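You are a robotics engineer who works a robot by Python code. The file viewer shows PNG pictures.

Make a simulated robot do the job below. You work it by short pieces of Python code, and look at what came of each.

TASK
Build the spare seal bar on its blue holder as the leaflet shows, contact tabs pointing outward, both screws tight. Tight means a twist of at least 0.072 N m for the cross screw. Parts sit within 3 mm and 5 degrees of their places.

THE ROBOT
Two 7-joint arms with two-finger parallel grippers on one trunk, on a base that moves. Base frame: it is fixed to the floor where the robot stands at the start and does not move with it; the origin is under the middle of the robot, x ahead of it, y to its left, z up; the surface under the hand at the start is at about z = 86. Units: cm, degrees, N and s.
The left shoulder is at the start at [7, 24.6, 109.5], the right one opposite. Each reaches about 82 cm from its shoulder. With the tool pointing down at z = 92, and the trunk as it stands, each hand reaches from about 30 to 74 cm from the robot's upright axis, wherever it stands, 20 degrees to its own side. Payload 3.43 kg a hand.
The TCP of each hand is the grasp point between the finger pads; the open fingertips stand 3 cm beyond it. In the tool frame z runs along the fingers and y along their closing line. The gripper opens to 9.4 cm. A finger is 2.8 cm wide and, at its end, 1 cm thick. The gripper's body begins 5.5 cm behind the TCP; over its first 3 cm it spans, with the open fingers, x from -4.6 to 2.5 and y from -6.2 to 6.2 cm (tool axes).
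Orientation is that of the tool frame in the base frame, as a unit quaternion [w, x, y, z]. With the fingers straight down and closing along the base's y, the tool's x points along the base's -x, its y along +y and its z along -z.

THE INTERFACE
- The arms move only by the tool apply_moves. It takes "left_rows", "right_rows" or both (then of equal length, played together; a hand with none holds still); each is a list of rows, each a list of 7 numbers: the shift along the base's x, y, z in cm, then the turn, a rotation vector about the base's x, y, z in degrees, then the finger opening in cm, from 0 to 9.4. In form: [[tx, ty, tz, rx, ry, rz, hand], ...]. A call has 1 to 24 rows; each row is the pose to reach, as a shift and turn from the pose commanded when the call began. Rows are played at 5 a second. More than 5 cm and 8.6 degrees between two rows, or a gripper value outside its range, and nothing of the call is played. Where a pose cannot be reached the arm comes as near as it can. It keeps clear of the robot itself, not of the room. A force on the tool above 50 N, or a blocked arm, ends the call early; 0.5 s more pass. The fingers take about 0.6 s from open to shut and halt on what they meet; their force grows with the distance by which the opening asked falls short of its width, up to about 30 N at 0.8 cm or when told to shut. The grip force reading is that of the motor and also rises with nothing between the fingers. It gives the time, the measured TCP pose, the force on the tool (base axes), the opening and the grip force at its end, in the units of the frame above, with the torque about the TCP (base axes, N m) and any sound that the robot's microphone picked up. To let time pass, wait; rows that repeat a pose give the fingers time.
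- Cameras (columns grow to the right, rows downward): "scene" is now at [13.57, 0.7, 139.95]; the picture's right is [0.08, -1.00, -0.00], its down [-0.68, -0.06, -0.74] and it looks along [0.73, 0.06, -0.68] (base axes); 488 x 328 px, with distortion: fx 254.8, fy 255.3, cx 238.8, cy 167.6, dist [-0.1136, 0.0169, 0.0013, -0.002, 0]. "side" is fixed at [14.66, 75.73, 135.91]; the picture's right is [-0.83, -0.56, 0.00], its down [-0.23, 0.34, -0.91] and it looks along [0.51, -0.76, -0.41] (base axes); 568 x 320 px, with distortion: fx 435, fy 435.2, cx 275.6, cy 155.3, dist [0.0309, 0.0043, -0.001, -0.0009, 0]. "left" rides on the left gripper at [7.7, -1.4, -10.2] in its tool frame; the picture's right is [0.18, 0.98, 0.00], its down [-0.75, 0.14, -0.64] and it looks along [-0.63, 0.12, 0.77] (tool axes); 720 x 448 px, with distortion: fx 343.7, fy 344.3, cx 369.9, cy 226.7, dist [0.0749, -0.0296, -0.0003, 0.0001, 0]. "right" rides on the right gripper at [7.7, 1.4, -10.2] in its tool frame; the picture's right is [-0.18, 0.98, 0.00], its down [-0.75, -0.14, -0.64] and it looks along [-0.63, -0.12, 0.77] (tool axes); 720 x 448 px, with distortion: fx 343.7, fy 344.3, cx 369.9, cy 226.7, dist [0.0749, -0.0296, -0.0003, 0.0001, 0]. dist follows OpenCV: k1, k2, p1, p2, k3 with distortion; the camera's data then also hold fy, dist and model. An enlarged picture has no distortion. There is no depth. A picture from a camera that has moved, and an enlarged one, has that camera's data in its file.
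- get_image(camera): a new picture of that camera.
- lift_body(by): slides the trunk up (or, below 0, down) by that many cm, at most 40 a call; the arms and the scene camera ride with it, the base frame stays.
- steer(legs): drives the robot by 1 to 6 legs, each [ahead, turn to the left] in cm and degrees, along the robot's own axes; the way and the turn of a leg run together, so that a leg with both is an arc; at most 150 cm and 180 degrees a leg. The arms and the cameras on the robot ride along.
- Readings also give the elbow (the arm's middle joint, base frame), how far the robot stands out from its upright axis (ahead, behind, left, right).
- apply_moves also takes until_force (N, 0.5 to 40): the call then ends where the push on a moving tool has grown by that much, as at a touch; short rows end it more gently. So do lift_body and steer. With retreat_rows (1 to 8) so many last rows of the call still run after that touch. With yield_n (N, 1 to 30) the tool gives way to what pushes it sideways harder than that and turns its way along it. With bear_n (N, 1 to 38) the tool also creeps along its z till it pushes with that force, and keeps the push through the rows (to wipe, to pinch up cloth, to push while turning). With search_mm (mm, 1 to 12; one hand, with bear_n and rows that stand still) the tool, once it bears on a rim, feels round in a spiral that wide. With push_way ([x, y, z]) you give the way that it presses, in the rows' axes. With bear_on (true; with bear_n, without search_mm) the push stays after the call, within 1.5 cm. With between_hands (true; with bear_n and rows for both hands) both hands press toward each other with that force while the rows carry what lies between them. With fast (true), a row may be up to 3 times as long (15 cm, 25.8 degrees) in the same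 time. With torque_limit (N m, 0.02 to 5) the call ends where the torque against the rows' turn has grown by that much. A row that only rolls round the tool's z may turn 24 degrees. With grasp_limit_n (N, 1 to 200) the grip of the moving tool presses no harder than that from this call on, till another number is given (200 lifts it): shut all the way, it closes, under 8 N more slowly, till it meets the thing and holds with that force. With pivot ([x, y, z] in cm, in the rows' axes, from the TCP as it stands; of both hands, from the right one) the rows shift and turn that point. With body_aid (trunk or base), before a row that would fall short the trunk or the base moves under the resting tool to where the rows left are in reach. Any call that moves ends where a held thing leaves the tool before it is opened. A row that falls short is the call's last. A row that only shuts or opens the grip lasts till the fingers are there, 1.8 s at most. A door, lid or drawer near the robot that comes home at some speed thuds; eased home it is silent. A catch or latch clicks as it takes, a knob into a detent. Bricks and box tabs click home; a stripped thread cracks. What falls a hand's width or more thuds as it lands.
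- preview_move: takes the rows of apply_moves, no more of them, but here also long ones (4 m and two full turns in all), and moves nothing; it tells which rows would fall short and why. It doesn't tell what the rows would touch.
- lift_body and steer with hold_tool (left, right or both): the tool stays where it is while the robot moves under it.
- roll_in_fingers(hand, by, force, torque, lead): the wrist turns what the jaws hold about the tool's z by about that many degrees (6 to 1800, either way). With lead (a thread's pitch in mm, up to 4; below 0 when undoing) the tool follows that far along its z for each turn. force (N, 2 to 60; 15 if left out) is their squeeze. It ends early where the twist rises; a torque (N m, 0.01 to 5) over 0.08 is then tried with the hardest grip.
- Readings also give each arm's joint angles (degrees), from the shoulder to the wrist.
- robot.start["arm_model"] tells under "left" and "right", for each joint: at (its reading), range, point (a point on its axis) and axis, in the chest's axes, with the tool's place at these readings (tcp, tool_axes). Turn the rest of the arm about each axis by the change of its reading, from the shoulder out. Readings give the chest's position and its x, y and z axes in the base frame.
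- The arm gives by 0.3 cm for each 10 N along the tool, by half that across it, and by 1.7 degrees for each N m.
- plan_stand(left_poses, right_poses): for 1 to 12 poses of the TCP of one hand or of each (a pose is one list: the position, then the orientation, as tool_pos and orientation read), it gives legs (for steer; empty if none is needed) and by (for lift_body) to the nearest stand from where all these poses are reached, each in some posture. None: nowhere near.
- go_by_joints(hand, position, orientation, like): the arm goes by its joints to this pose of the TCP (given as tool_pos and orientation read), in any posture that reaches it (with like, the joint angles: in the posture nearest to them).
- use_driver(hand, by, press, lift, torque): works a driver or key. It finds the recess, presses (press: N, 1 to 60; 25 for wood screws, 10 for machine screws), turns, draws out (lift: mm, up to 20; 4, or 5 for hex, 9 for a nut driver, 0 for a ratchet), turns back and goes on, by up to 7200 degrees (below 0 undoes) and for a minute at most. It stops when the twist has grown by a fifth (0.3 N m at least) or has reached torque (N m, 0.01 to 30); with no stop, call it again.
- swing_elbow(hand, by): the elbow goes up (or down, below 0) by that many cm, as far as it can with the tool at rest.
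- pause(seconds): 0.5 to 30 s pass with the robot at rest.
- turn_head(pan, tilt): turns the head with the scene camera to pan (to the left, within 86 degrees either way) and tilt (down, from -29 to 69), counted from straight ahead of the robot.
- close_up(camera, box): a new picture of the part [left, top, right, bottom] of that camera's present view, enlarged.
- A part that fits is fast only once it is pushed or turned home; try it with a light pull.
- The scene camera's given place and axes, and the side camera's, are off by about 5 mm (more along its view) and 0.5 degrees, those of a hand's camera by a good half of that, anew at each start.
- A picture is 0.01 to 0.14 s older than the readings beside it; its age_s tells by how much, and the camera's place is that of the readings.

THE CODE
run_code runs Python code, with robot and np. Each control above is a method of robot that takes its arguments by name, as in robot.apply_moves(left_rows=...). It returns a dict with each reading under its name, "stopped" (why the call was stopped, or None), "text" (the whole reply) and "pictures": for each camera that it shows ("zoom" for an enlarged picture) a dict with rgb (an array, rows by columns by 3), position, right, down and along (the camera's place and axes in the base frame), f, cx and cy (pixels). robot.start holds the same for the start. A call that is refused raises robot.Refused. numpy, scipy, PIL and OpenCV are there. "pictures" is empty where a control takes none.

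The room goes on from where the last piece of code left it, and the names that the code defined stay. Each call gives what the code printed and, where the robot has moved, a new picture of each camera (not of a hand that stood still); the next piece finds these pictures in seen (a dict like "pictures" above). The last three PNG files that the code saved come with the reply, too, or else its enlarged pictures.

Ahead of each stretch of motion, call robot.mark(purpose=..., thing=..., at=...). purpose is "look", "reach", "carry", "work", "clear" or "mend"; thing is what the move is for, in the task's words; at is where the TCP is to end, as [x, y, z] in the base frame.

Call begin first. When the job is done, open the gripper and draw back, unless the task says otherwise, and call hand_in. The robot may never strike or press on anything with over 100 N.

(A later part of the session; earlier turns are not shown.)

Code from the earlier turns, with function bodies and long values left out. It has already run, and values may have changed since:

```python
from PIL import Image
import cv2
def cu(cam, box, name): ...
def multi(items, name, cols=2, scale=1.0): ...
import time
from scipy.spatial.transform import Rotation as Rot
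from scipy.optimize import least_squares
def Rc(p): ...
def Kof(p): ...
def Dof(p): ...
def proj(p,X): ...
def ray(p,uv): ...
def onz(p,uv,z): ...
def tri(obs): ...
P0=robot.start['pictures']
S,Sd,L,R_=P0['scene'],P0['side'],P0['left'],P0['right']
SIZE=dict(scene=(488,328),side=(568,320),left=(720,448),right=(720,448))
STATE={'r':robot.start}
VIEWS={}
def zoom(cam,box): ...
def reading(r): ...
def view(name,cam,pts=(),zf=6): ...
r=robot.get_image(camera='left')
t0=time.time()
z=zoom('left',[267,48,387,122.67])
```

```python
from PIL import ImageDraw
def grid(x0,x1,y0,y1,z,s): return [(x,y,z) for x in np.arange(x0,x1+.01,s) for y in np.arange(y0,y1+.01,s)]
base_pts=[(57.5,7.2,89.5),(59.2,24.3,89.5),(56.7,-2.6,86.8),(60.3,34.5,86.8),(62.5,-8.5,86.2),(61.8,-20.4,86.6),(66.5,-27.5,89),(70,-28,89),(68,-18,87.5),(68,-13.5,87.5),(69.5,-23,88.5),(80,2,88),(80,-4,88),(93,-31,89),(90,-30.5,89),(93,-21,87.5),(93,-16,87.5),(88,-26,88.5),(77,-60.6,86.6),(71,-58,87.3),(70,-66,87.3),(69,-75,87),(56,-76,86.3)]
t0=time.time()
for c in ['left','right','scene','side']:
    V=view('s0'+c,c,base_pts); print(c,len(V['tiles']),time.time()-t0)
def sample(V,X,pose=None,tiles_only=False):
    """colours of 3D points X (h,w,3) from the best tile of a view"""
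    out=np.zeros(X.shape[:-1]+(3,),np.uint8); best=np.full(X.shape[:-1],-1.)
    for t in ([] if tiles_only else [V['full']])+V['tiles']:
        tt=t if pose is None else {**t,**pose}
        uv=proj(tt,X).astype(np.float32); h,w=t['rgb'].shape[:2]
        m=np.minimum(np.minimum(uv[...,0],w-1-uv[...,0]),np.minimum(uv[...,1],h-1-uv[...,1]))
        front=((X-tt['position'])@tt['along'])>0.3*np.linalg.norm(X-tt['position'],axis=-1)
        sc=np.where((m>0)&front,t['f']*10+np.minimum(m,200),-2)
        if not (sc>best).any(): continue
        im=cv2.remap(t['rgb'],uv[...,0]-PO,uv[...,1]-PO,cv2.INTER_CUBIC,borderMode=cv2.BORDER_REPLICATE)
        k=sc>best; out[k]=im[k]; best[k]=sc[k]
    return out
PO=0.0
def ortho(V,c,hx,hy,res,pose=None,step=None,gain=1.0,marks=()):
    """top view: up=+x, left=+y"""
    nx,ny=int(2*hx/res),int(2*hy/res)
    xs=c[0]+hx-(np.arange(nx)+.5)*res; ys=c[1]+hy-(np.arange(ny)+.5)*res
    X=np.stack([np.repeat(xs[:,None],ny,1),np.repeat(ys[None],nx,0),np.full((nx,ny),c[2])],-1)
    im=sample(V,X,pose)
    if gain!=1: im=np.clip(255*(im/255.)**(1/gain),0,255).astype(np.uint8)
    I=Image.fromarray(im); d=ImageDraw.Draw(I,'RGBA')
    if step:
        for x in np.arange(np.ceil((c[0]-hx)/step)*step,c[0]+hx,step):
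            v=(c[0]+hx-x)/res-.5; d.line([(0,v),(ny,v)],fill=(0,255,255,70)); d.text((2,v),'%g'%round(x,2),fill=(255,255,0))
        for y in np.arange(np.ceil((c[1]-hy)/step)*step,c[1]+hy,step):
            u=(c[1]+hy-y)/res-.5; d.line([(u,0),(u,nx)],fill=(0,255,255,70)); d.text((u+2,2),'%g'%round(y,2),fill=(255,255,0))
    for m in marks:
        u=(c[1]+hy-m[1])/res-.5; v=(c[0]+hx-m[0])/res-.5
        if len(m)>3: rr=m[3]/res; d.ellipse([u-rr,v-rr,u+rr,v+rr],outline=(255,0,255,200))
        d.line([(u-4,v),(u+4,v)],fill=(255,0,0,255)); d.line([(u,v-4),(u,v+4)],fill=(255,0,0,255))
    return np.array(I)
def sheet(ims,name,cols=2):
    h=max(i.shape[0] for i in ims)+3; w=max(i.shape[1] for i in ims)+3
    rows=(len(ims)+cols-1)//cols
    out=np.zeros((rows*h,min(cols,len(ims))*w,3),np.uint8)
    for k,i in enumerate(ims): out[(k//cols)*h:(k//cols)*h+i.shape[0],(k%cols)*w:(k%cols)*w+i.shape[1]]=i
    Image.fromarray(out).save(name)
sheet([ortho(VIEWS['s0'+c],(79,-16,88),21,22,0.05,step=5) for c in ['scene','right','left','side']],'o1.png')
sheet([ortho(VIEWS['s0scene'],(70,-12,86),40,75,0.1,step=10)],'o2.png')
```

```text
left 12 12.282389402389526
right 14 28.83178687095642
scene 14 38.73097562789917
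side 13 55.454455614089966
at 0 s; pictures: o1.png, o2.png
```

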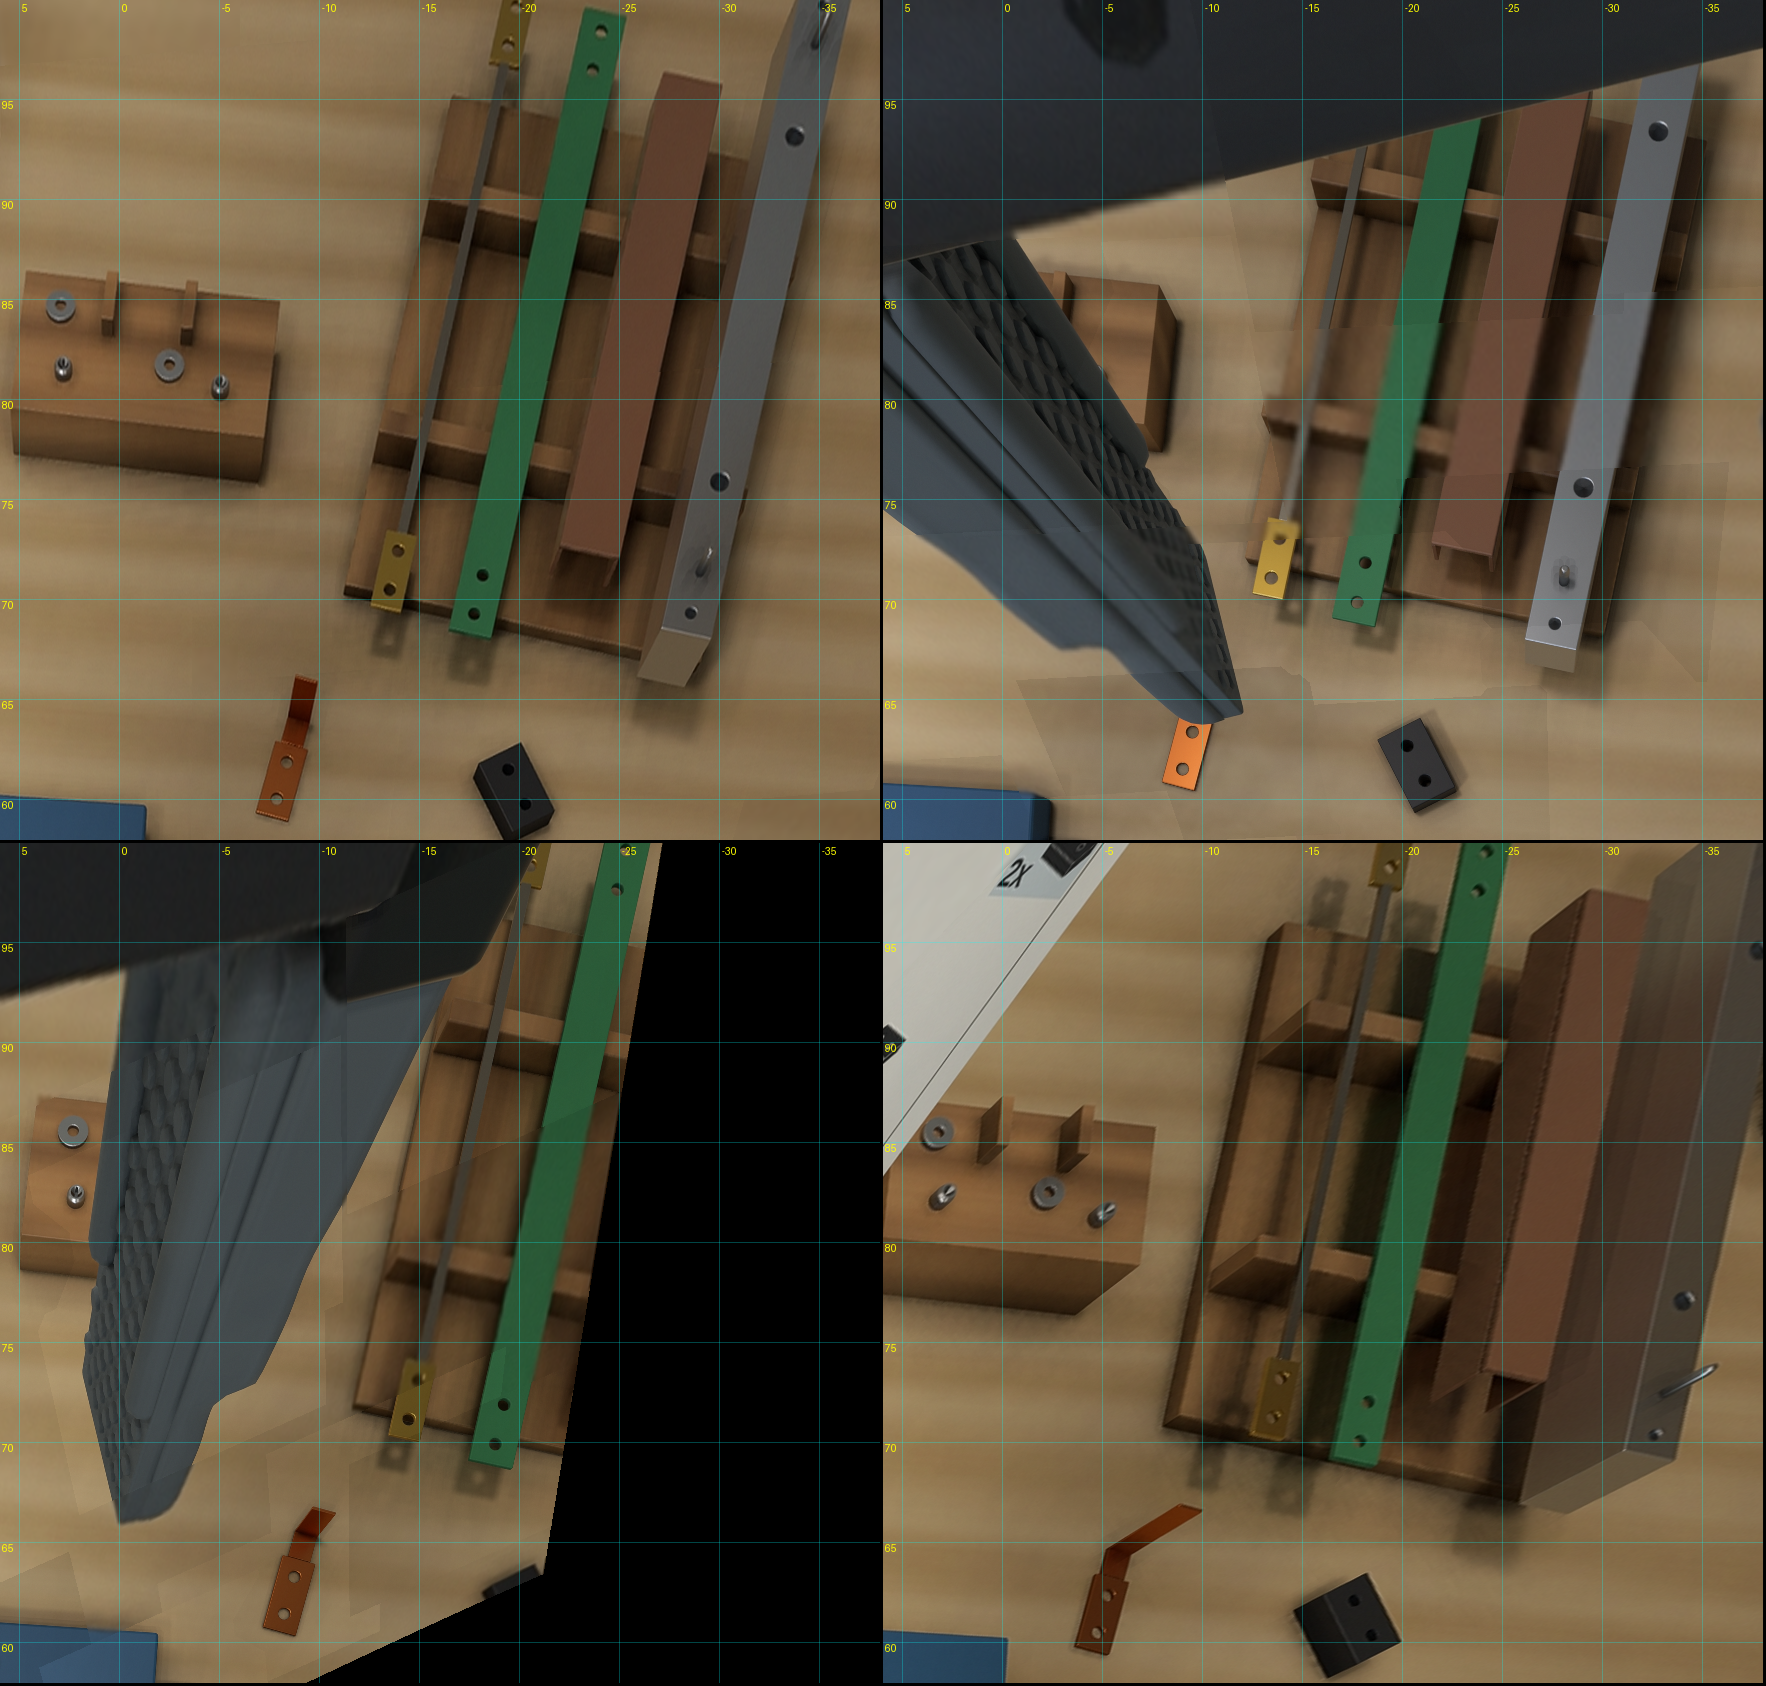

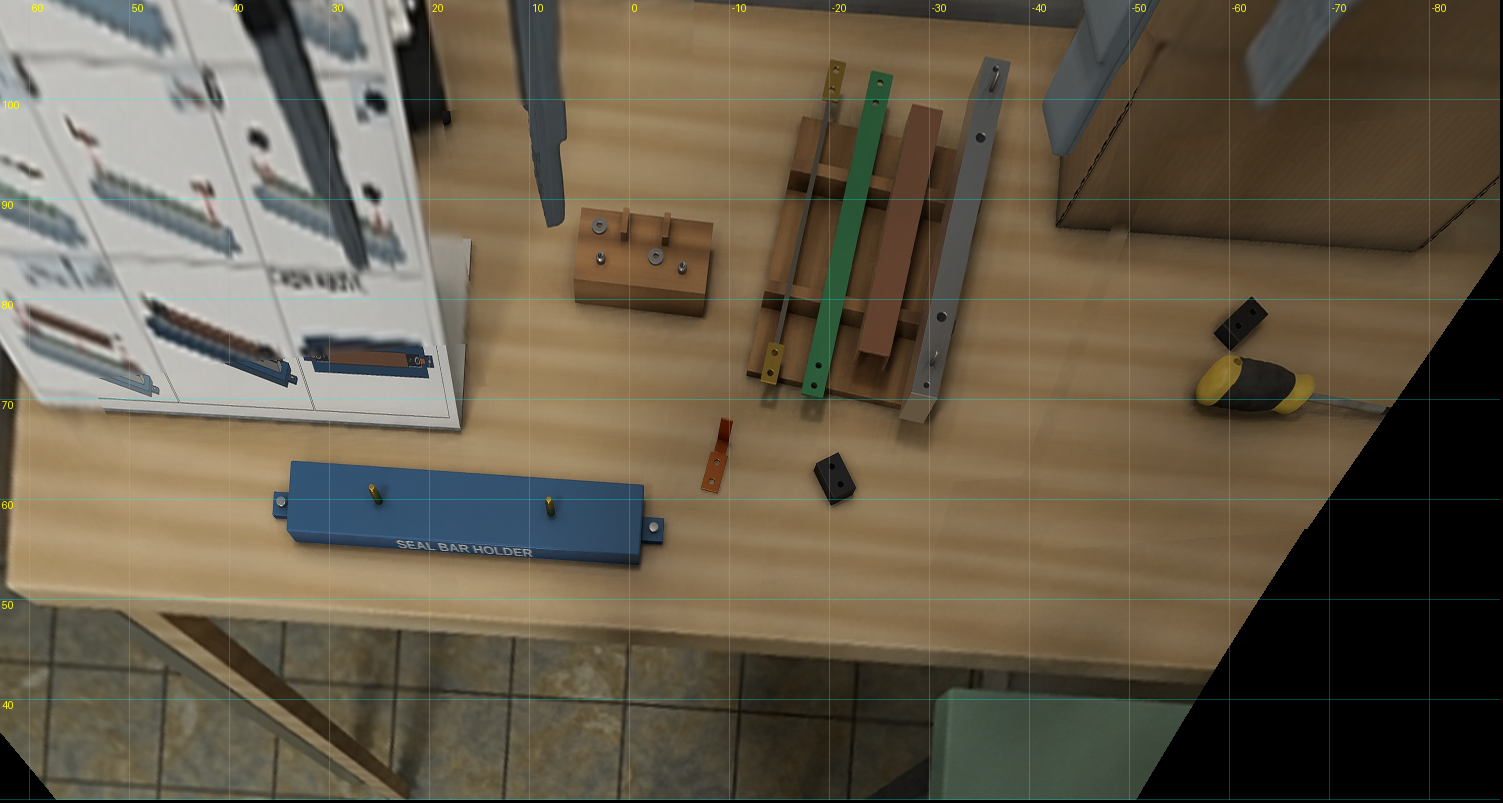

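```python
from scipy.ndimage import gaussian_filter, gaussian_filter1d
OBS={}  # (view,feature) -> normalised image coords (camera frame), radius/dist
def norm_of(V,X):
    p=V['full']; Xc=Rc(p)@(np.asarray(X)-p['position']); return Xc[:2]/Xc[2]
def fitcircle(V,X,r,band=0.1,it=4,show=None,label='',arc=None,fixr=False):
    X=np.array(X,float); ang=np.linspace(0,2*np.pi,72,endpoint=False)
    if arc is not None: ang=np.radians(np.linspace(arc[0],arc[1],60))
    U=np.stack([np.cos(ang),np.sin(ang),0*ang],-1)
    for k in range(it):
        b=band if k<2 else band*0.6
        rs=np.linspace(max(r-b,0.02),r+b,41)
        im=sample(V,X+U[:,None]*rs[None,:,None]).astype(float)
        im=np.sqrt(im+4)
        im=gaussian_filter1d(gaussian_filter1d(im,1.5,axis=1,mode='nearest'),0.8,axis=0,mode='wrap' if arc is None else 'nearest')
        g=np.linalg.norm(np.gradient(im,axis=1),axis=2)
        j=np.clip(g.argmax(1),1,39); ii=np.arange(len(ang))
        a,b_,c=g[ii,j-1],g[ii,j],g[ii,j+1]; dj=np.clip(0.5*(a-c)/(a-2*b_+c-1e-9),-1,1)
        rr=rs[j]+dj*(rs[1]-rs[0]); pts=X[:2]+U[:,:2]*rr[:,None]; w=np.sqrt(np.clip(b_/np.median(b_),0,1))
        r0=r
        s=least_squares(lambda q:np.r_[w*(np.linalg.norm(pts-q[:2],axis=1)-q[2]),(q[2]-r0)*(30 if fixr else 0)],[X[0],X[1],r],loss='cauchy',f_scale=0.008)
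        X[:2]=s.x[:2]; r=s.x[2]
    res=np.median(np.abs(np.linalg.norm(pts-X[:2],axis=1)-r))
    if show is not None:
        h=max(r*1.8,0.45); im=ortho(V,X,h,h,h/90,marks=[(*X,r)],gain=1.4)
        I=Image.fromarray(im); ImageDraw.Draw(I).text((2,2),label+'\nr%.3f e%.3f'%(r,res),fill=(0,255,0)); show.append(np.array(I))
    return X,r,res
def reray(V,X,z):
    p=V['full']['position']; X=np.asarray(X,float); return p+(X-p)*(z-p[2])/(X[2]-p[2])
picks={'scene':dict(w1=(60,306),w2=(169,366),hNo=(390,589),hNi=(398,550),hFi=(508,45),hFo=(516,7),gNo=(474,613),gNi=(482,575),gFi=(592,70),gFo=(601,32),bN=(720,482),bF=(795,136),bNt=(691,613),t1i=(276,799),t1o=(287,762),c1a=(508,769),c1b=(525,804)),
'right':dict(hNo=(1271,577),hNi=(1279,539),gNo=(1357,602),gNi=(1365,563),bN=(1583,488),bF=(1658,131),bNt=(1554,623),t1i=(1182,769),t1o=(1192,732),c1a=(1407,745),c1b=(1424,780)),
'left':dict(w1=(72,1131),hNo=(408,1419),hNi=(418,1379),gNo=(495,1444),gNi=(503,1405),gFi=(617,889),t1i=(284,1614),t1o=(294,1577)),
'side':dict(w1=(938,1133),w2=(1048,1192),hNo=(1273,1417),hNi=(1281,1379),hFi=(1390,868),gNo=(1359,1441),gNi=(1368,1402),gFi=(1478,890),gFo=(1486,852),bN=(1684,1300),bNt=(1656,1434),t1i=(1098,1632),t1o=(1108,1595),c1a=(1354,1601),c1b=(1371,1635))}
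def zr(n): return {'w':(88.1,0.72),'h':(88,0.28),'g':(88,0.28),'t':(86.1,0.28),'c':(86.8,0.29)}.get(n[0]) or ((90.2,0.27) if n.endswith('t') else (90.2,0.45))
sh=[]
for c,d in picks.items():
    V=VIEWS['s0'+c]
    for n,(u,v) in d.items():
        X=np.array([100-(v%843+.5)*.05,6-(u%883+.5)*.05,88]); z,r=zr(n)
        X,r,e=fitcircle(V,reray(V,X,z),r,show=sh,label=c+' '+n)
        OBS[('s0'+c,n)]=norm_of(V,X)
sheet(sh,'a.png',9)
ims=[]
for c in ['scene','right','left','side']:
    for X in [(57.5,7.2,89.9),(59.2,24.3,89.9),(56.7,-2.6,86.8),(60.3,34.5,86.8)]:
        ims.append(ortho(VIEWS['s0'+c],X,2,2,0.0125,step=1))
sheet(ims,'b.png',4)
```

```text
at 0 s; pictures: a.png, b.png
```

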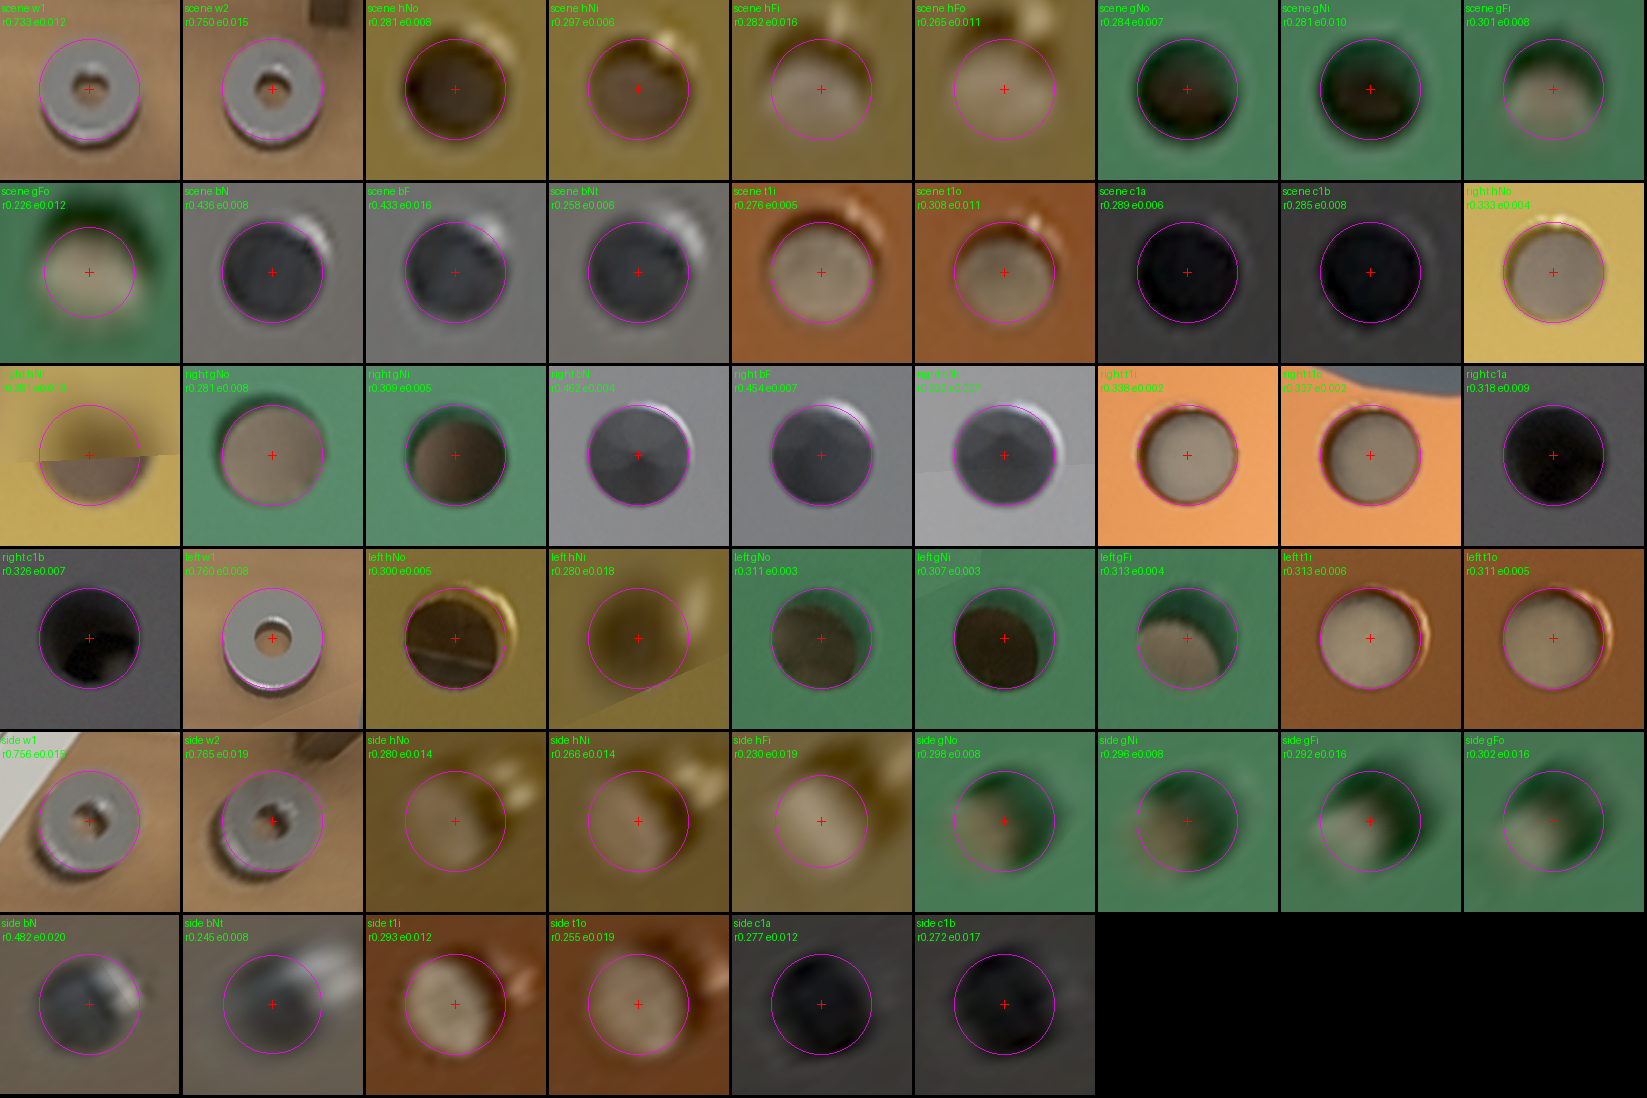

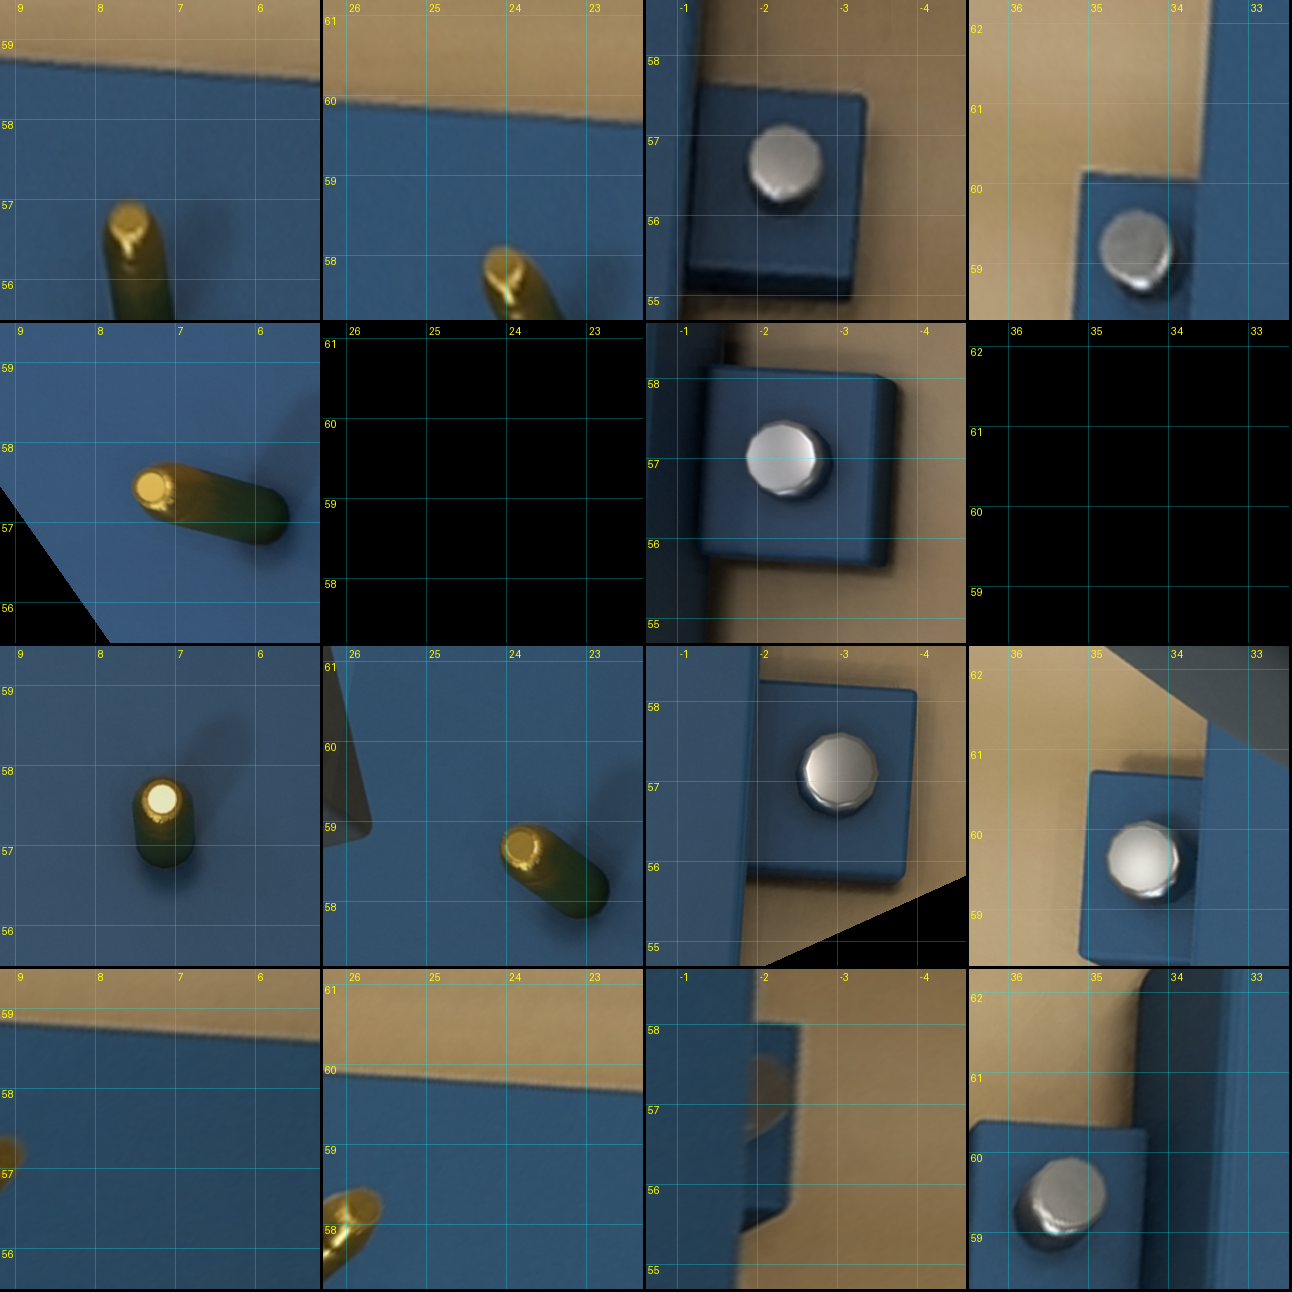

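```python
def px2X(c,h,res,u,v): return np.array([c[0]+h-(v+.5)*res,c[1]+h-(u+.5)*res,c[2]])
cs=dict(pR=(57.5,7.2,89.9),pL=(59.2,24.3,89.9),kR=(56.7,-2.6,86.8),kL=(60.3,34.5,86.8))
pk={('scene','pR'):(128,219),('scene','pL'):(503,265),('scene','kR'):(785,161),('scene','kL'):(1136,247),
('right','pR'):(151,487),('right','kR'):(781,457),('left','pR'):(162,799),('left','pL'):(521,846),('left','kR'):(840,771),('left','kL'):(1143,858),
('side','pL'):(362,1207),('side','kL'):(1071,1193)}
for (c,n),(u,v) in pk.items():
    OBS[('s0'+c,n)]=norm_of(VIEWS['s0'+c],px2X(cs[n],2,0.0125,u%323,v%323))
for k in [('s0right','hNi'),('s0left','hNi'),('s0scene','gFo'),('s0side','hFi')]: OBS.pop(k)
CAMS=['left','right','scene','side']
CAL={c:np.zeros(6) for c in CAMS}; VERR={}; PTS={}
def corr_pose(V,cal=None,ve=None):
    p=V['full']; e=CAL[V['cam']] if cal is None else cal
    R0=Rc(p).T   # cam->base
    Rn=R0@Rot.from_rotvec(np.radians(e[3:])).as_matrix(); t=p['position']+R0@e[:3]
    if ve is not None:
        Rn=Rot.from_rotvec(np.radians(ve[3:])).as_matrix()@Rn; t=t+ve[:3]
    return Rn,t
def cpose(name,useve=True):
    Rn,t=corr_pose(VIEWS[name],ve=VERR.get(name) if useve else None)
    return dict(position=t,right=Rn[:,0],down=Rn[:,1],along=Rn[:,2])
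VS=np.array([.05,.05,.05,.05,.05,.05])
EXTRA=[]
def BA(verbose=True):
    cnt={}
    for (v,n) in OBS: cnt[n]=cnt.get(n,0)+1
    names=[n for n in cnt if cnt[n]>=2]; vs=sorted({v for v,n in OBS if n in names})
    X0=[]
    for n in names:
        A=np.zeros((3,3)); b=np.zeros(3)
        for (v,m),o in OBS.items():
            if m!=n: continue
            Rn,t=corr_pose(VIEWS[v]); d=Rn@np.r_[o,1]; d/=np.linalg.norm(d); M=np.eye(3)-np.outer(d,d); A+=M; b+=M@t
        X0.append(np.linalg.solve(A,b))
    ob={v:[(names.index(n),o) for (w,n),o in OBS.items() if w==v and n in names] for v in vs}
    pri={c:np.array([.3]*3+[.3]*3) if c in('left','right') else np.array([.5,.5,.8]+[.5]*3) for c in CAMS}
    def un(q):
        cal={c:q[6*i:6*i+6] for i,c in enumerate(CAMS)}; k=24
        ve={v:q[k+6*i:k+6*i+6] for i,v in enumerate(vs)}; k+=6*len(vs)
        return cal,ve,q[k:].reshape(-1,3)
    def f(q,detail=False):
        cal,ve,X=un(q); out=[]; det={}
        for v in vs:
            V=VIEWS[v]; Rn,t=corr_pose(V,cal[V['cam']],ve[v])
            idx=[i for i,o in ob[v]]; O=np.array([o for i,o in ob[v]])
            Xc=(X[idx]-t)@Rn; e=Xc[:,:2]/Xc[:,2:]-O
            sig=np.sqrt((0.15/V['full']['f'])**2+(0.012/np.linalg.norm(Xc,axis=1,keepdims=True))**2)
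            ee=e/sig; ee=ee/np.sqrt(np.sqrt(1+(ee**2).sum(1,keepdims=True)/4))
            out.append(ee.ravel()); out.append(ve[v]/VS)
            if detail: det[v]={names[i]:round(float(np.linalg.norm(e[j])*Xc[j,2]),3) for j,i in enumerate(idx)}
        for c in CAMS: out.append(cal[c]/pri[c])
        P=dict(zip(names,X))
        for ex in EXTRA: out.append(np.atleast_1d(ex(cal,P)))
        return det if detail else np.concatenate(out)
    q0=np.concatenate([np.concatenate([CAL[c] for c in CAMS]),np.concatenate([VERR.get(v,np.zeros(6)) for v in vs]),np.ravel(X0)])
    s=least_squares(f,q0,max_nfev=40)
    cal,ve,X=un(s.x); CAL.update(cal); VERR.update(ve); PTS.update(dict(zip(names,X)))
    C=np.linalg.inv(s.jac.T@s.jac); sc,sv,sX=un(np.sqrt(np.diag(C)))
    if verbose:
        print('cost',2*s.cost,'n',len(s.fun)-len(q0))
        for c in CAMS: print(c,cal[c],'+-',sc[c])
        det=f(s.x,True)
        for v in vs: print(v,ve[v],{k:e for k,e in det[v].items() if e>0.03},len(det[v]))
        for n,x,e in zip(names,X,sX): print(n,x,e)
BA()
def D(a,b): return np.linalg.norm(PTS[a]-PTS[b])
print(D('pR','pL'),D('bN','bF'),D('gNi','gFi'),D('gNi','gNo'),D('t1i','t1o'),D('c1a','c1b'),D('bN','bNt'))
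```

```text
cost 10.097121271840079 n 58
left [ 0.31  -0.005  0.157 -0.067  0.076 -0.109] +- [0.212 0.206 0.207 0.212 0.19  0.167]
right [-0.171 -0.035  0.044 -0.006 -0.138  0.191] +- [0.261 0.228 0.214 0.231 0.236 0.171]
scene [ 0.122 -0.46  -0.59  -0.01   0.039 -0.207] +- [0.261 0.252 0.31  0.209 0.21  0.18 ]
side [ 0.233 -0.095  0.51   0.12   0.111  0.115] +- [0.331 0.346 0.619 0.199 0.189 0.227]
s0left [-0.001  0.009 -0.003  0.    -0.002  0.004] {} 11
s0right [ 0.    -0.005 -0.002  0.    -0.    -0.007] {} 12
s0scene [ 0.002 -0.001  0.005 -0.002 -0.     0.001] {'bN': 0.032} 18
s0side [-0.001 -0.003  0.    -0.001 -0.001 -0.001] {} 15
w1 [85.129  2.828 88.37 ] [0.395 0.269 0.379]
w2 [82.143 -2.66  88.392] [0.382 0.265 0.378]
hNo [ 70.945 -13.794  88.319] [0.318 0.256 0.37 ]
hNi [ 72.887 -14.209  88.327] [0.335 0.265 0.376]
gNo [ 69.707 -18.059  88.348] [0.315 0.265 0.373]
gNi [ 71.649 -18.469  88.384] [0.326 0.269 0.376]
gFi [ 96.995 -23.96   88.461] [0.509 0.338 0.428]
bN [ 73.765 -29.116  90.608] [0.353 0.313 0.388]
bF [ 90.268 -32.658  90.685] [0.583 0.365 0.486]
bNt [ 67.462 -27.751  90.544] [0.313 0.298 0.378]
t1i [62.192 -8.464 86.282] [0.279 0.242 0.368]
t1o [64.117 -8.987 86.286] [0.287 0.244 0.371]
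c1a [ 63.068 -20.286  87.065] [0.287 0.268 0.38 ]
c1b [ 61.287 -21.189  87.048] [0.28  0.269 0.379]
pR [57.724  7.551 89.36 ] [0.26  0.245 0.354]
pL [58.834 24.428 89.321] [0.264 0.306 0.334]
kR [57.09  -2.601 86.928] [0.259 0.235 0.358]
kL [59.51  34.552 86.889] [0.278 0.36  0.353]
16.913453801762575 16.87883256010339 25.934033721212433 1.9847475038803841 1.9954760181483397 1.9966194383133136 6.449602261653884
at 0 s; pictures: none, as the robot has not moved
```

```python
def Rdown(yaw): return Rot.from_euler('z',yaw,degrees=True)*Rot.from_matrix(np.diag([-1,1,-1.]))
def quat(R): q=R.as_quat(); return [float(q[3]),float(q[0]),float(q[1]),float(q[2])]
def Rq(q): return Rot.from_quat([q[1],q[2],q[3],q[0]])
def pose7(p,R): return [float(x) for x in p]+quat(R)
AM=robot.start['arm_model']
def fk(hand,q,chest=(0.07,-0.02,109.45),heading=0):
    m=AM[hand]; T=np.eye(4); pts=[]
    for i in range(7):
        pts.append((T@np.r_[m['point'][i],1])[:3])
        a=np.array(m['axis'][i]); a/=np.linalg.norm(a); Rr=Rot.from_rotvec(a*np.radians(q[i]-m['at'][i])).as_matrix(); p=np.array(m['point'][i])
        M=np.eye(4); M[:3,:3]=Rr; M[:3,3]=p-Rr@p; T=T@M
    H=Rot.from_euler('z',heading,degrees=True).as_matrix()
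    tcp=(T@np.r_[m['tcp'],1])[:3]; Rt=T[:3,:3]@np.array(m['tool_axes']).T
    return H@tcp+chest, Rot.from_matrix(H@Rt), np.array(pts)@H.T+chest
def ik(hand,p,R,q0,chest,heading=0):
    rg=np.array(AM[hand]['range']); q0=np.clip(q0,rg[:,0]+1,rg[:,1]-1)
    def f(q):
        t,Rt,_=fk(hand,q,chest,heading); return np.r_[t-p,(Rt*R.inv()).as_rotvec()*30,(q-q0)*0.002]
    s=least_squares(f,q0,bounds=(rg[:,0],rg[:,1]))
    return s.x,np.linalg.norm(s.fun[:6])
RP=[((82,-31,92.5),-12),((85.5,-17,91),-12),((58.3,16,93),86),((77,-60,89),-40),((56,-76,89),-75),((70,-63,89.5),-5),((57.3,1,94),-4)]
LP=[((85,2.8,91.5),0),((62,-20.5,89),25),((59.3,31,94),86),((57.3,1,110),0)]
r=robot.plan_stand(left_poses=[pose7(p,Rdown(y)) for p,y in LP],right_poses=[pose7(p,Rdown(y)) for p,y in RP]); print(r)
r=robot.plan_stand(right_poses=[pose7(p,Rdown(y)) for p,y in RP]); print(r)
for bx in (18,22):
    ch=np.array([bx,0,109.45]); print('base',bx)
    for p,y in RP: q,e=ik('right',np.array(p),Rdown(y),np.array(AM['right']['at']),ch); print(' R',p,y,q.round(0),round(e,2))
    for p,y in LP: q,e=ik('left',np.array(p),Rdown(y),np.array(AM['left']['at']),ch); print(' L',p,y,q.round(0),round(e,2))
# leaflet corners
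for a,b in [((202,69),(161,85)),((199,174),(222,219))]:
    print(tri([({**S,**cpose('s0scene')},a),({**Sd,**cpose('s0side')},b)]))
```

```text
{'stopped': None, 'text': 'legs: [[30.0, 0.0]]\nby: -10.0', 'legs': [[30.0, 0.0]], 'by': -10.0, 'pictures': {}}
{'stopped': None, 'text': 'legs: [[0.0, -18.4], [23.72, 0.0], [0.0, 33.4]]\nby: 0.0', 'legs': [[0.0, -18.4], [23.72, 0.0], [0.0, 33.4]], 'by': 0.0, 'pictures': {}}
base 18
 R (82, -31, 92.5) -12 [123.  14.  12.  58. 139.  78. 172.] 0.0
 R (85.5, -17, 91) -12 [111.  -9.  -3.  38. 161.  87. 172.] 0.0
 R (58.3, 16, 93) 86 [133. -22.  54.  77. 129.  72. 142.] 0.0
 R (77, -60, 89) -40 [ 95.  36.  16.  11. 130. 101. 156.] 0.21
 R (56, -76, 89) -75 [128.  51. -34.  44. 160.  81. 172.] 0.0
 R (70, -63, 89.5) -5 [125.  49.   5.  50. 124.  82. 133.] 0.0
 R (57.3, 1, 94) -4 [153. -21.  23.  89. 164.  85. 172.] 12.0
 L (85, 2.8, 91.5) 0 [  97.  -18.   22.   11.   12. -103.   54.] 1.02
 L (62, -20.5, 89) 25 [ 99. -23.  76.  54. -44. -97. 129.] 0.01
 L (59.3, 31, 94) 86 [163.  -3. -12. 123.  22. -48.  80.] 0.0
 L (57.3, 1, 110) 0 [168.   1.  41. 101.  15. -84.  68.] 0.0
base 22
 R (82, -31, 92.5) -12 [132.  11.   2.  74. 151.  69. 172.] 0.0
 R (85.5, -17, 91) -12 [121.  -9.  -1.  55. 164.  80. 172.] 1.49
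 R (58.3, 16, 93) 86 [136. -20.  57.  85. 129.  69. 149.] 0.0
 R (77, -60, 89) -40 [120.  43.   5.  47. 131.  82. 170.] 0.0
 R (56, -76, 89) -75 [139.  51. -42.  55. 159.  74. 172.] 0.0
 R (70, -63, 89.5) -5 [139.  53.  -4.  64. 120.  77. 138.] 0.0
 R (57.3, 1, 94) -4 [159. -20.  26.  96. 164.  85. 172.] 13.58
 L (85, 2.8, 91.5) 0 [114. -13.  23.  44.   8. -85.  52.] 0.0
 L (62, -20.5, 89) 25 [109. -23.  68.  65. -35. -86. 129.] 0.01
 L (59.3, 31, 94) 86 [169.  -4. -14. 132.  23. -45.  76.] 0.0
 L (57.3, 1, 110) 0 [170.   6.  47. 108.  12. -83.  74.] 0.0
(array([ 81.934,  16.552, 113.205]), [0.5373633631883604, 0.5373633631883517])
(array([67.366, 17.088, 86.763]), [0.3770006783489248, 0.37700067834894085])
at 0 s; pictures: scene, side
```

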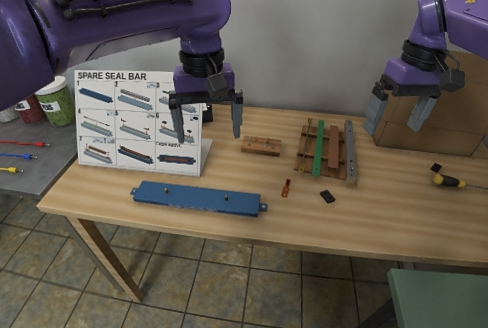

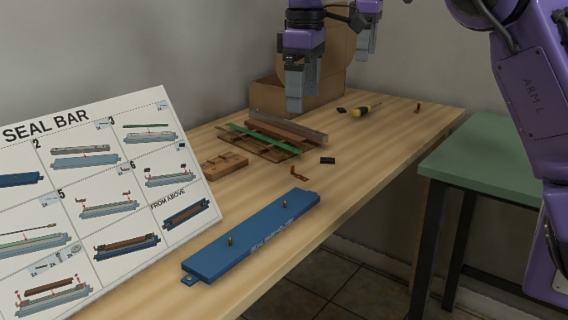

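```python
def margin(hand,q):
    rg=np.array(AM[hand]['range']); return np.minimum(q-rg[:,0],rg[:,1]-q)
def iks(hand,p,R,chest,heading=0,n=30,seed=0):
    rng=np.random.default_rng(seed); rg=np.array(AM[hand]['range']); best={}
    for k in range(n):
        q0=np.r_[130+rng.normal()*15,15+rng.normal()*15,rng.normal()*30,70,rng.uniform(-160,160),rng.uniform(-120,120),rng.uniform(-160,160)]
        q0=np.clip(q0,rg[:,0]+1,rg[:,1]-1)
        def f(q):
            t,Rt,_=fk(hand,q,chest,heading); m=margin(hand,q)
            return np.r_[t-p,(Rt*R.inv()).as_rotvec()*30,0.01*np.maximum(0,20-m),0.0005*q[2]]
        s=least_squares(f,q0,bounds=(rg[:,0],rg[:,1]),max_nfev=60)
        if np.linalg.norm(s.fun[:6])<0.1:
            key=(s.x[5]>0,s.x[4]>-60)
            if key not in best or s.cost<best[key][0]: best[key]=(s.cost,s.x)
    return {k:v[1] for k,v in best.items()}
ch=np.array([22,0,109.45])
for p,y in [((78,-26,117),13.6),((82,-31,92.5),-12),((82,-31,92.5),168),((85.5,-17,91),-12),((85.5,-17,91),168),((58.3,16,93),86),((58.3,16,93),-94),((77,-60,89),-40),((56,-76,89),-75),((57.3,1,94),-4),((57.3,1,94),-94),((57.3,1,94),86)]:
    print(p,y)
    for k,q in iks('right',np.array(p),Rdown(y),ch,n=14).items(): print('    ',q.round(0),'elbow',fk('right',q,ch)[2][3].round(0))
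```

```text
(78, -26, 117) 13.6
     [151.  17.  22.  65. 119. 111. 142.] elbow [ 45. -32. 133.]
     [ 150.   18.   24.   65.   10. -112.   36.] elbow [ 45. -32. 132.]
(82, -31, 92.5) -12
     [ 122.  -20.  -40.   74. -155.   80.  138.] elbow [ 54. -16. 122.]
     [ 118.   40.   49.   74.   91.   90. -171.] elbow [ 51. -41. 119.]
     [133.   9.   0.  74.  12. -68.  28.] elbow [ 52. -29. 127.]
(82, -31, 92.5) 168
     [ 122.  -20.  -40.   74. -155.   80.  -42.] elbow [ 54. -16. 122.]
     [132.  14.   6.  74. 144.  70.  -5.] elbow [ 52. -31. 126.]
     [ 132.    9.    0.   74.   11.  -68. -152.] elbow [ 52. -29. 127.]
(85.5, -17, 91) -12
     [ 108.   20.   57.   60.   91.   91. -163.] elbow [ 56. -32. 116.]
     [123.  -3.  10.  60.  13. -74.  44.] elbow [ 55. -23. 123.]
(85.5, -17, 91) 168
     [122.   1.  15.  60. 144.  75.   6.] elbow [ 55. -24. 122.]
     [ 123.   -3.   10.   60.   13.  -74. -136.] elbow [ 55. -23. 123.]
(58.3, 16, 93) 86
     [  97.   -8.   88.   85.  -49. -106.   40.] elbow [ 57. -18. 113.]
     [103.  -9.  83.  85.  73. 100. 155.] elbow [ 57. -17. 115.]
(58.3, 16, 93) -94
     [ 97.  -8.  88.  85.  64. 106. -27.] elbow [ 57. -18. 113.]
(77, -60, 89) -40
     [ 101.   14.  -66.   47. -144.   94.  136.] elbow [ 56. -34. 113.]
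     [120.  36.  -9.  47. 148.  79. 164.] elbow [ 50. -42. 118.]
     [120.  41.  -0.  47.   2. -81.  34.] elbow [ 49. -44. 118.]
(56, -76, 89) -75
     [ 106.   35.  -72.   55. -144.   91.  143.] elbow [ 50. -44. 115.]
     [139.  51. -42.  55. 159.  74. 172.] elbow [ 41. -48. 121.]
     [150.  59. -33.  55.  -2. -76.  44.] elbow [ 38. -50. 120.]
(57.3, 1, 94) -4
     [ 150.    0.   48.  116.  135.   56. -125.] elbow [ 45. -23. 134.]
     [150.   0.  48. 116. -16. -56.  85.] elbow [ 45. -23. 134.]
(57.3, 1, 94) -94
     [159.  -8.  43. 116.   1. -51. 159.] elbow [ 41. -19. 135.]
     [150.   0.  48. 116. 135.  56. -35.] elbow [ 45. -23. 134.]
(57.3, 1, 94) 86
     [150.   0.  48. 116. 135.  56. 145.] elbow [ 45. -23. 134.]
     [150.   0.  48. 116. -16. -56.  -5.] elbow [ 45. -23. 134.]
at 0 s; pictures: none, as the robot has not moved
```

```python
def ikB(hand,p,R,chest,heading=0,q0=None):
    rg=np.array(AM[hand]['range']); q0=np.array([130,10,15,75,10,-75,40.]) if q0 is None else np.array(q0,float)
    def f(q):
        t,Rt,_=fk(hand,q,chest,heading); m=margin(hand,q)
        return np.r_[t-p,(Rt*R.inv()).as_rotvec()*30,0.005*np.maximum(0,20-m),0.0003*q[2]]
    s=least_squares(f,np.clip(q0,rg[:,0]+1,rg[:,1]-1),bounds=(rg[:,0],rg[:,1]),max_nfev=100)
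    return s.x,np.linalg.norm(s.fun[:6])
RP=[((82,-31,92.5),-12),((85.5,-17,91),-12),((58.3,16,93),86),((58.3,16,103),86),((77,-60,89),-40),((77,-60,98),-40),((56,-76,89),-75),((70,-63,89.5),85),((57.3,1,94),-4),((57.3,1,94),-94),((82,-2.7,91.4),20),((85,2.8,91.4),20),((62,-20.5,89),25)]
LP=[((85,2.8,91.5),0),((82,3,91.5),-20),((62,-20.5,89),25),((63,-8.7,89),-15),((59.3,31,94),86),((59.3,31,94),-4),((59.3,31,110),-4),((57.3,1,110),-20)]
for ch in [np.array([23,0,109.45]),np.array([23,0,117.5])]:
    print(ch)
    for h,PP in (('right',RP),('left',LP)):
        for p,y in PP:
            q,e=ikB(h,np.array(p),Rdown(y),ch); print('  ',h,p,y,q.round(0),round(e,2),fk(h,q,ch)[2][3].round(0))
```

```text
[ 23.     0.   109.45]
   right (82, -31, 92.5) -12 [134.   9.   0.  78.  10. -67.  28.] 0.0 [ 52. -29. 127.]
   right (85.5, -17, 91) -12 [125.  -3.  10.  64.  12. -72.  44.] 0.0 [ 55. -23. 124.]
   right (58.3, 16, 93) 86 [  99.   -8.   87.   87.  -48. -105.   41.] 0.0 [ 58. -18. 114.]
   right (58.3, 16, 103) 86 [ 119.   -9.   85.   82.  -28. -104.   35.] 0.0 [ 55. -17. 123.]
   right (77, -60, 89) -40 [124.  43.  -0.  51.  -2. -79.  35.] 0.0 [ 49. -44. 119.]
   right (77, -60, 98) -40 [132.  42.  -0.  49.   0. -92.  41.] 0.0 [ 48. -44. 122.]
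   right (56, -76, 89) -75 [150.  57. -38.  57.   3. -74.  40.] 0.0 [ 39. -50. 121.]
   right (70, -63, 89.5) 85 [142.  64.   8.  67. -32. -84. -79.] 0.0 [ 40. -50. 118.]
   right (57.3, 1, 94) -4 [150.   1.  50. 118. -17. -56.  87.] 0.0 [ 46. -23. 134.]
   right (57.3, 1, 94) -94 [160.  -8.  44. 118.   1. -50. 160.] 0.0 [ 42. -19. 135.]
   right (82, -2.7, 91.4) 20 [119.  -3.  38.  63. -12. -78.  41.] 0.0 [ 56. -21. 122.]
   right (85, 2.8, 91.4) 20 [  94.   -9.   81.   33.  -46. -107.   56.] 0.0 [ 58. -17. 111.]
   right (62, -20.5, 89) 25 [150.  33.  22. 129. -44. -55.  43.] 0.0 [ 45. -40. 130.]
   left (85, 2.8, 91.5) 0 [111.  -3.  45.  49. -17. -88.  62.] 0.0 [ 58.  21. 118.]
   left (82, 3, 91.5) -20 [120.  -3.  37.  63. -11. -78.  40.] 0.0 [ 56.  21. 122.]
   left (62, -20.5, 89) 25 [  89.  -19.   89.   67.  -56. -108.  145.] 0.0 [ 56.  13. 109.]
   left (63, -8.7, 89) -15 [121.  -3.  60.  94. -37. -71.  85.] 0.0 [ 55.  20. 123.]
   left (59.3, 31, 94) 86 [169.  -8. -15. 134.  29. -45.  71.] 0.0 [ 38.  21. 137.]
   left (59.3, 31, 94) -4 [169.  -8. -15. 134.  29. -45. -19.] 0.0 [ 38.  21. 137.]
   left (59.3, 31, 110) -4 [ 150.   76.   61.  122.   -9. -139.   96.] 0.0 [ 36.  52. 117.]
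   left (57.3, 1, 110) -20 [150.  20.  67. 109.  -8. -94.  79.] 0.0 [ 45.  32. 133.]
[ 23.    0.  117.5]
   right (82, -31, 92.5) -12 [125.  11.   2.  77.   4. -57.  27.] 0.0 [ 55. -30. 131.]
   right (85.5, -17, 91) -12 [115.  -1.  12.  62.   4. -63.  43.] 0.0 [ 57. -23. 127.]
   right (58.3, 16, 93) 86 [  82.   -8.   87.   86.  -64. -106.   42.] 0.0 [ 58. -18. 114.]
   right (58.3, 16, 103) 86 [ 104.   -8.   86.   86.  -44. -103.   40.] 0.0 [ 57. -18. 124.]
   right (77, -60, 89) -40 [111.  41.   0.  47.   4. -70.  28.] 0.0 [ 51. -44. 122.]
   right (77, -60, 98) -40 [125.  43.  -0.  51.  -2. -80.  36.] 0.0 [ 49. -44. 127.]
   right (56, -76, 89) -75 [140.  68. -22.  54. -11. -69.  43.] 0.0 [ 38. -52. 123.]
   right (70, -63, 89.5) 85 [127.  60.   6.  64. -26. -69. -89.] 0.0 [ 44. -49. 124.]
   right (57.3, 1, 94) -4 [138.  -3.  47. 117. -34. -46.  95.] 0.0 [ 51. -21. 138.]
   right (57.3, 1, 94) -94 [151. -16.  40. 117.  -5. -36. 158.] 0.0 [ 45. -15. 140.]
   right (82, -2.7, 91.4) 20 [109.  -3.  39.  61. -22. -71.  41.] 0.0 [ 58. -21. 125.]
   right (85, 2.8, 91.4) 20 [ 85. -11.  83.  29. -56. -99.  51.] 0.0 [ 58. -16. 115.]
   right (62, -20.5, 89) 25 [139.  21.  16. 126. -53. -35.  42.] 0.0 [ 50. -34. 136.]
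   left (85, 2.8, 91.5) 0 [101.  -4.  47.  47. -27. -81.  61.] 0.0 [ 59.  21. 121.]
   left (82, 3, 91.5) -20 [110.  -3.  38.  61. -21. -71.  40.] 0.0 [ 58.  21. 125.]
   left (62, -20.5, 89) 25 [  75.  -19.   89.   64.  -71. -105.  142.] 0.0 [ 55.  12. 110.]
   left (63, -8.7, 89) -15 [106.  -3.  60.  92. -53. -70.  90.] 0.0 [ 58.  20. 124.]
   left (59.3, 31, 94) 86 [155.  -4. -14. 134.  31. -28.  60.] 0.0 [ 45.  23. 142.]
   left (59.3, 31, 94) -4 [155.  -1. -13. 134.  23. -27. -23.] 0.0 [ 45.  25. 143.]
   left (59.3, 31, 110) -4 [ 150.   82.   50.  130.  -28. -125.   87.] 0.0 [ 35.  53. 122.]
   left (57.3, 1, 110) -20 [150.  15.  58. 117. -16. -75.  72.] 0.0 [ 46.  30. 142.]
at 0 s; pictures: none, as the robot has not moved
```

```python
from scipy.spatial.transform import Slerp
LOG=[]
def upd(r):
    STATE['r']=r; LOG.append(reading(r)); return r
def cur(h):
    r=STATE['r']; return np.array(r[h+'_tool_pos'],float),Rq(r[h+'_orientation'])
def yawof(R): y=R.as_matrix()[:,1]; return np.degrees(np.arctan2(-y[0],y[1]))
def brief(r=None):
    r=r or STATE['r']
    print('t',r['time'],'stopped',r['stopped'])
    for h in('left','right'):
        R=Rq(r[h+'_orientation'])
        print(' ',h,r[h+'_tool_pos'],'yaw %.2f'%yawof(R),'z',R.as_matrix()[:,2],'gap',r[h+'_finger_gap'],'grip',r[h+'_finger_force'],'F',r[h+'_contact_force'],'T',r[h+'_torque'],'q',r[h+'_joint angles'])
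    ex=[l for l in r['text'].split('\n') if not l.startswith(('time','left_','right_','trunk','robot x','stands','chest','head pan'))]
    if ex: print('  ',ex)
tp=np.array([49.5,-28.8,110]); tR=Rdown(-12)
q,e=ikB('right',tp,tR,np.array([0.07,0,109.45])); print(q,e)
robot.mark(purpose='reach',thing='grey bar',at=[82,-31,92.5])
try:
    r=upd(robot.go_by_joints(hand='right',position=tp.tolist(),orientation=quat(tR),like=[float(x) for x in q])); brief()
except robot.Refused as ex: print('refused',ex)
```

```text
[ 150.235   46.      42.004   94.274  -17.326 -109.803   78.601] 1.022685305333682e-05
t 4.8 stopped None
  left [52.83, 9.65, 115.05] yaw 13.67 z [ 0.  0. -1.] gap 9.4 grip 0.1 F [0.6, -0.4, -0.4] T [0.0, -0.01, 0.0] q [153.7, 0.4, 26.8, 72.0, 19.7, -101.8, 70.6]
  right [49.54, -28.88, 110.04] yaw -11.82 z [ 0.  0. -1.] gap 9.42 grip 0.2 F [-0.5, -0.8, 0.0] T [0.03, 0.02, 0.03] q [153.2, 43.3, 37.0, 94.2, -15.7, -106.4, 74.7]
at 5 s; pictures: scene, right, side
```

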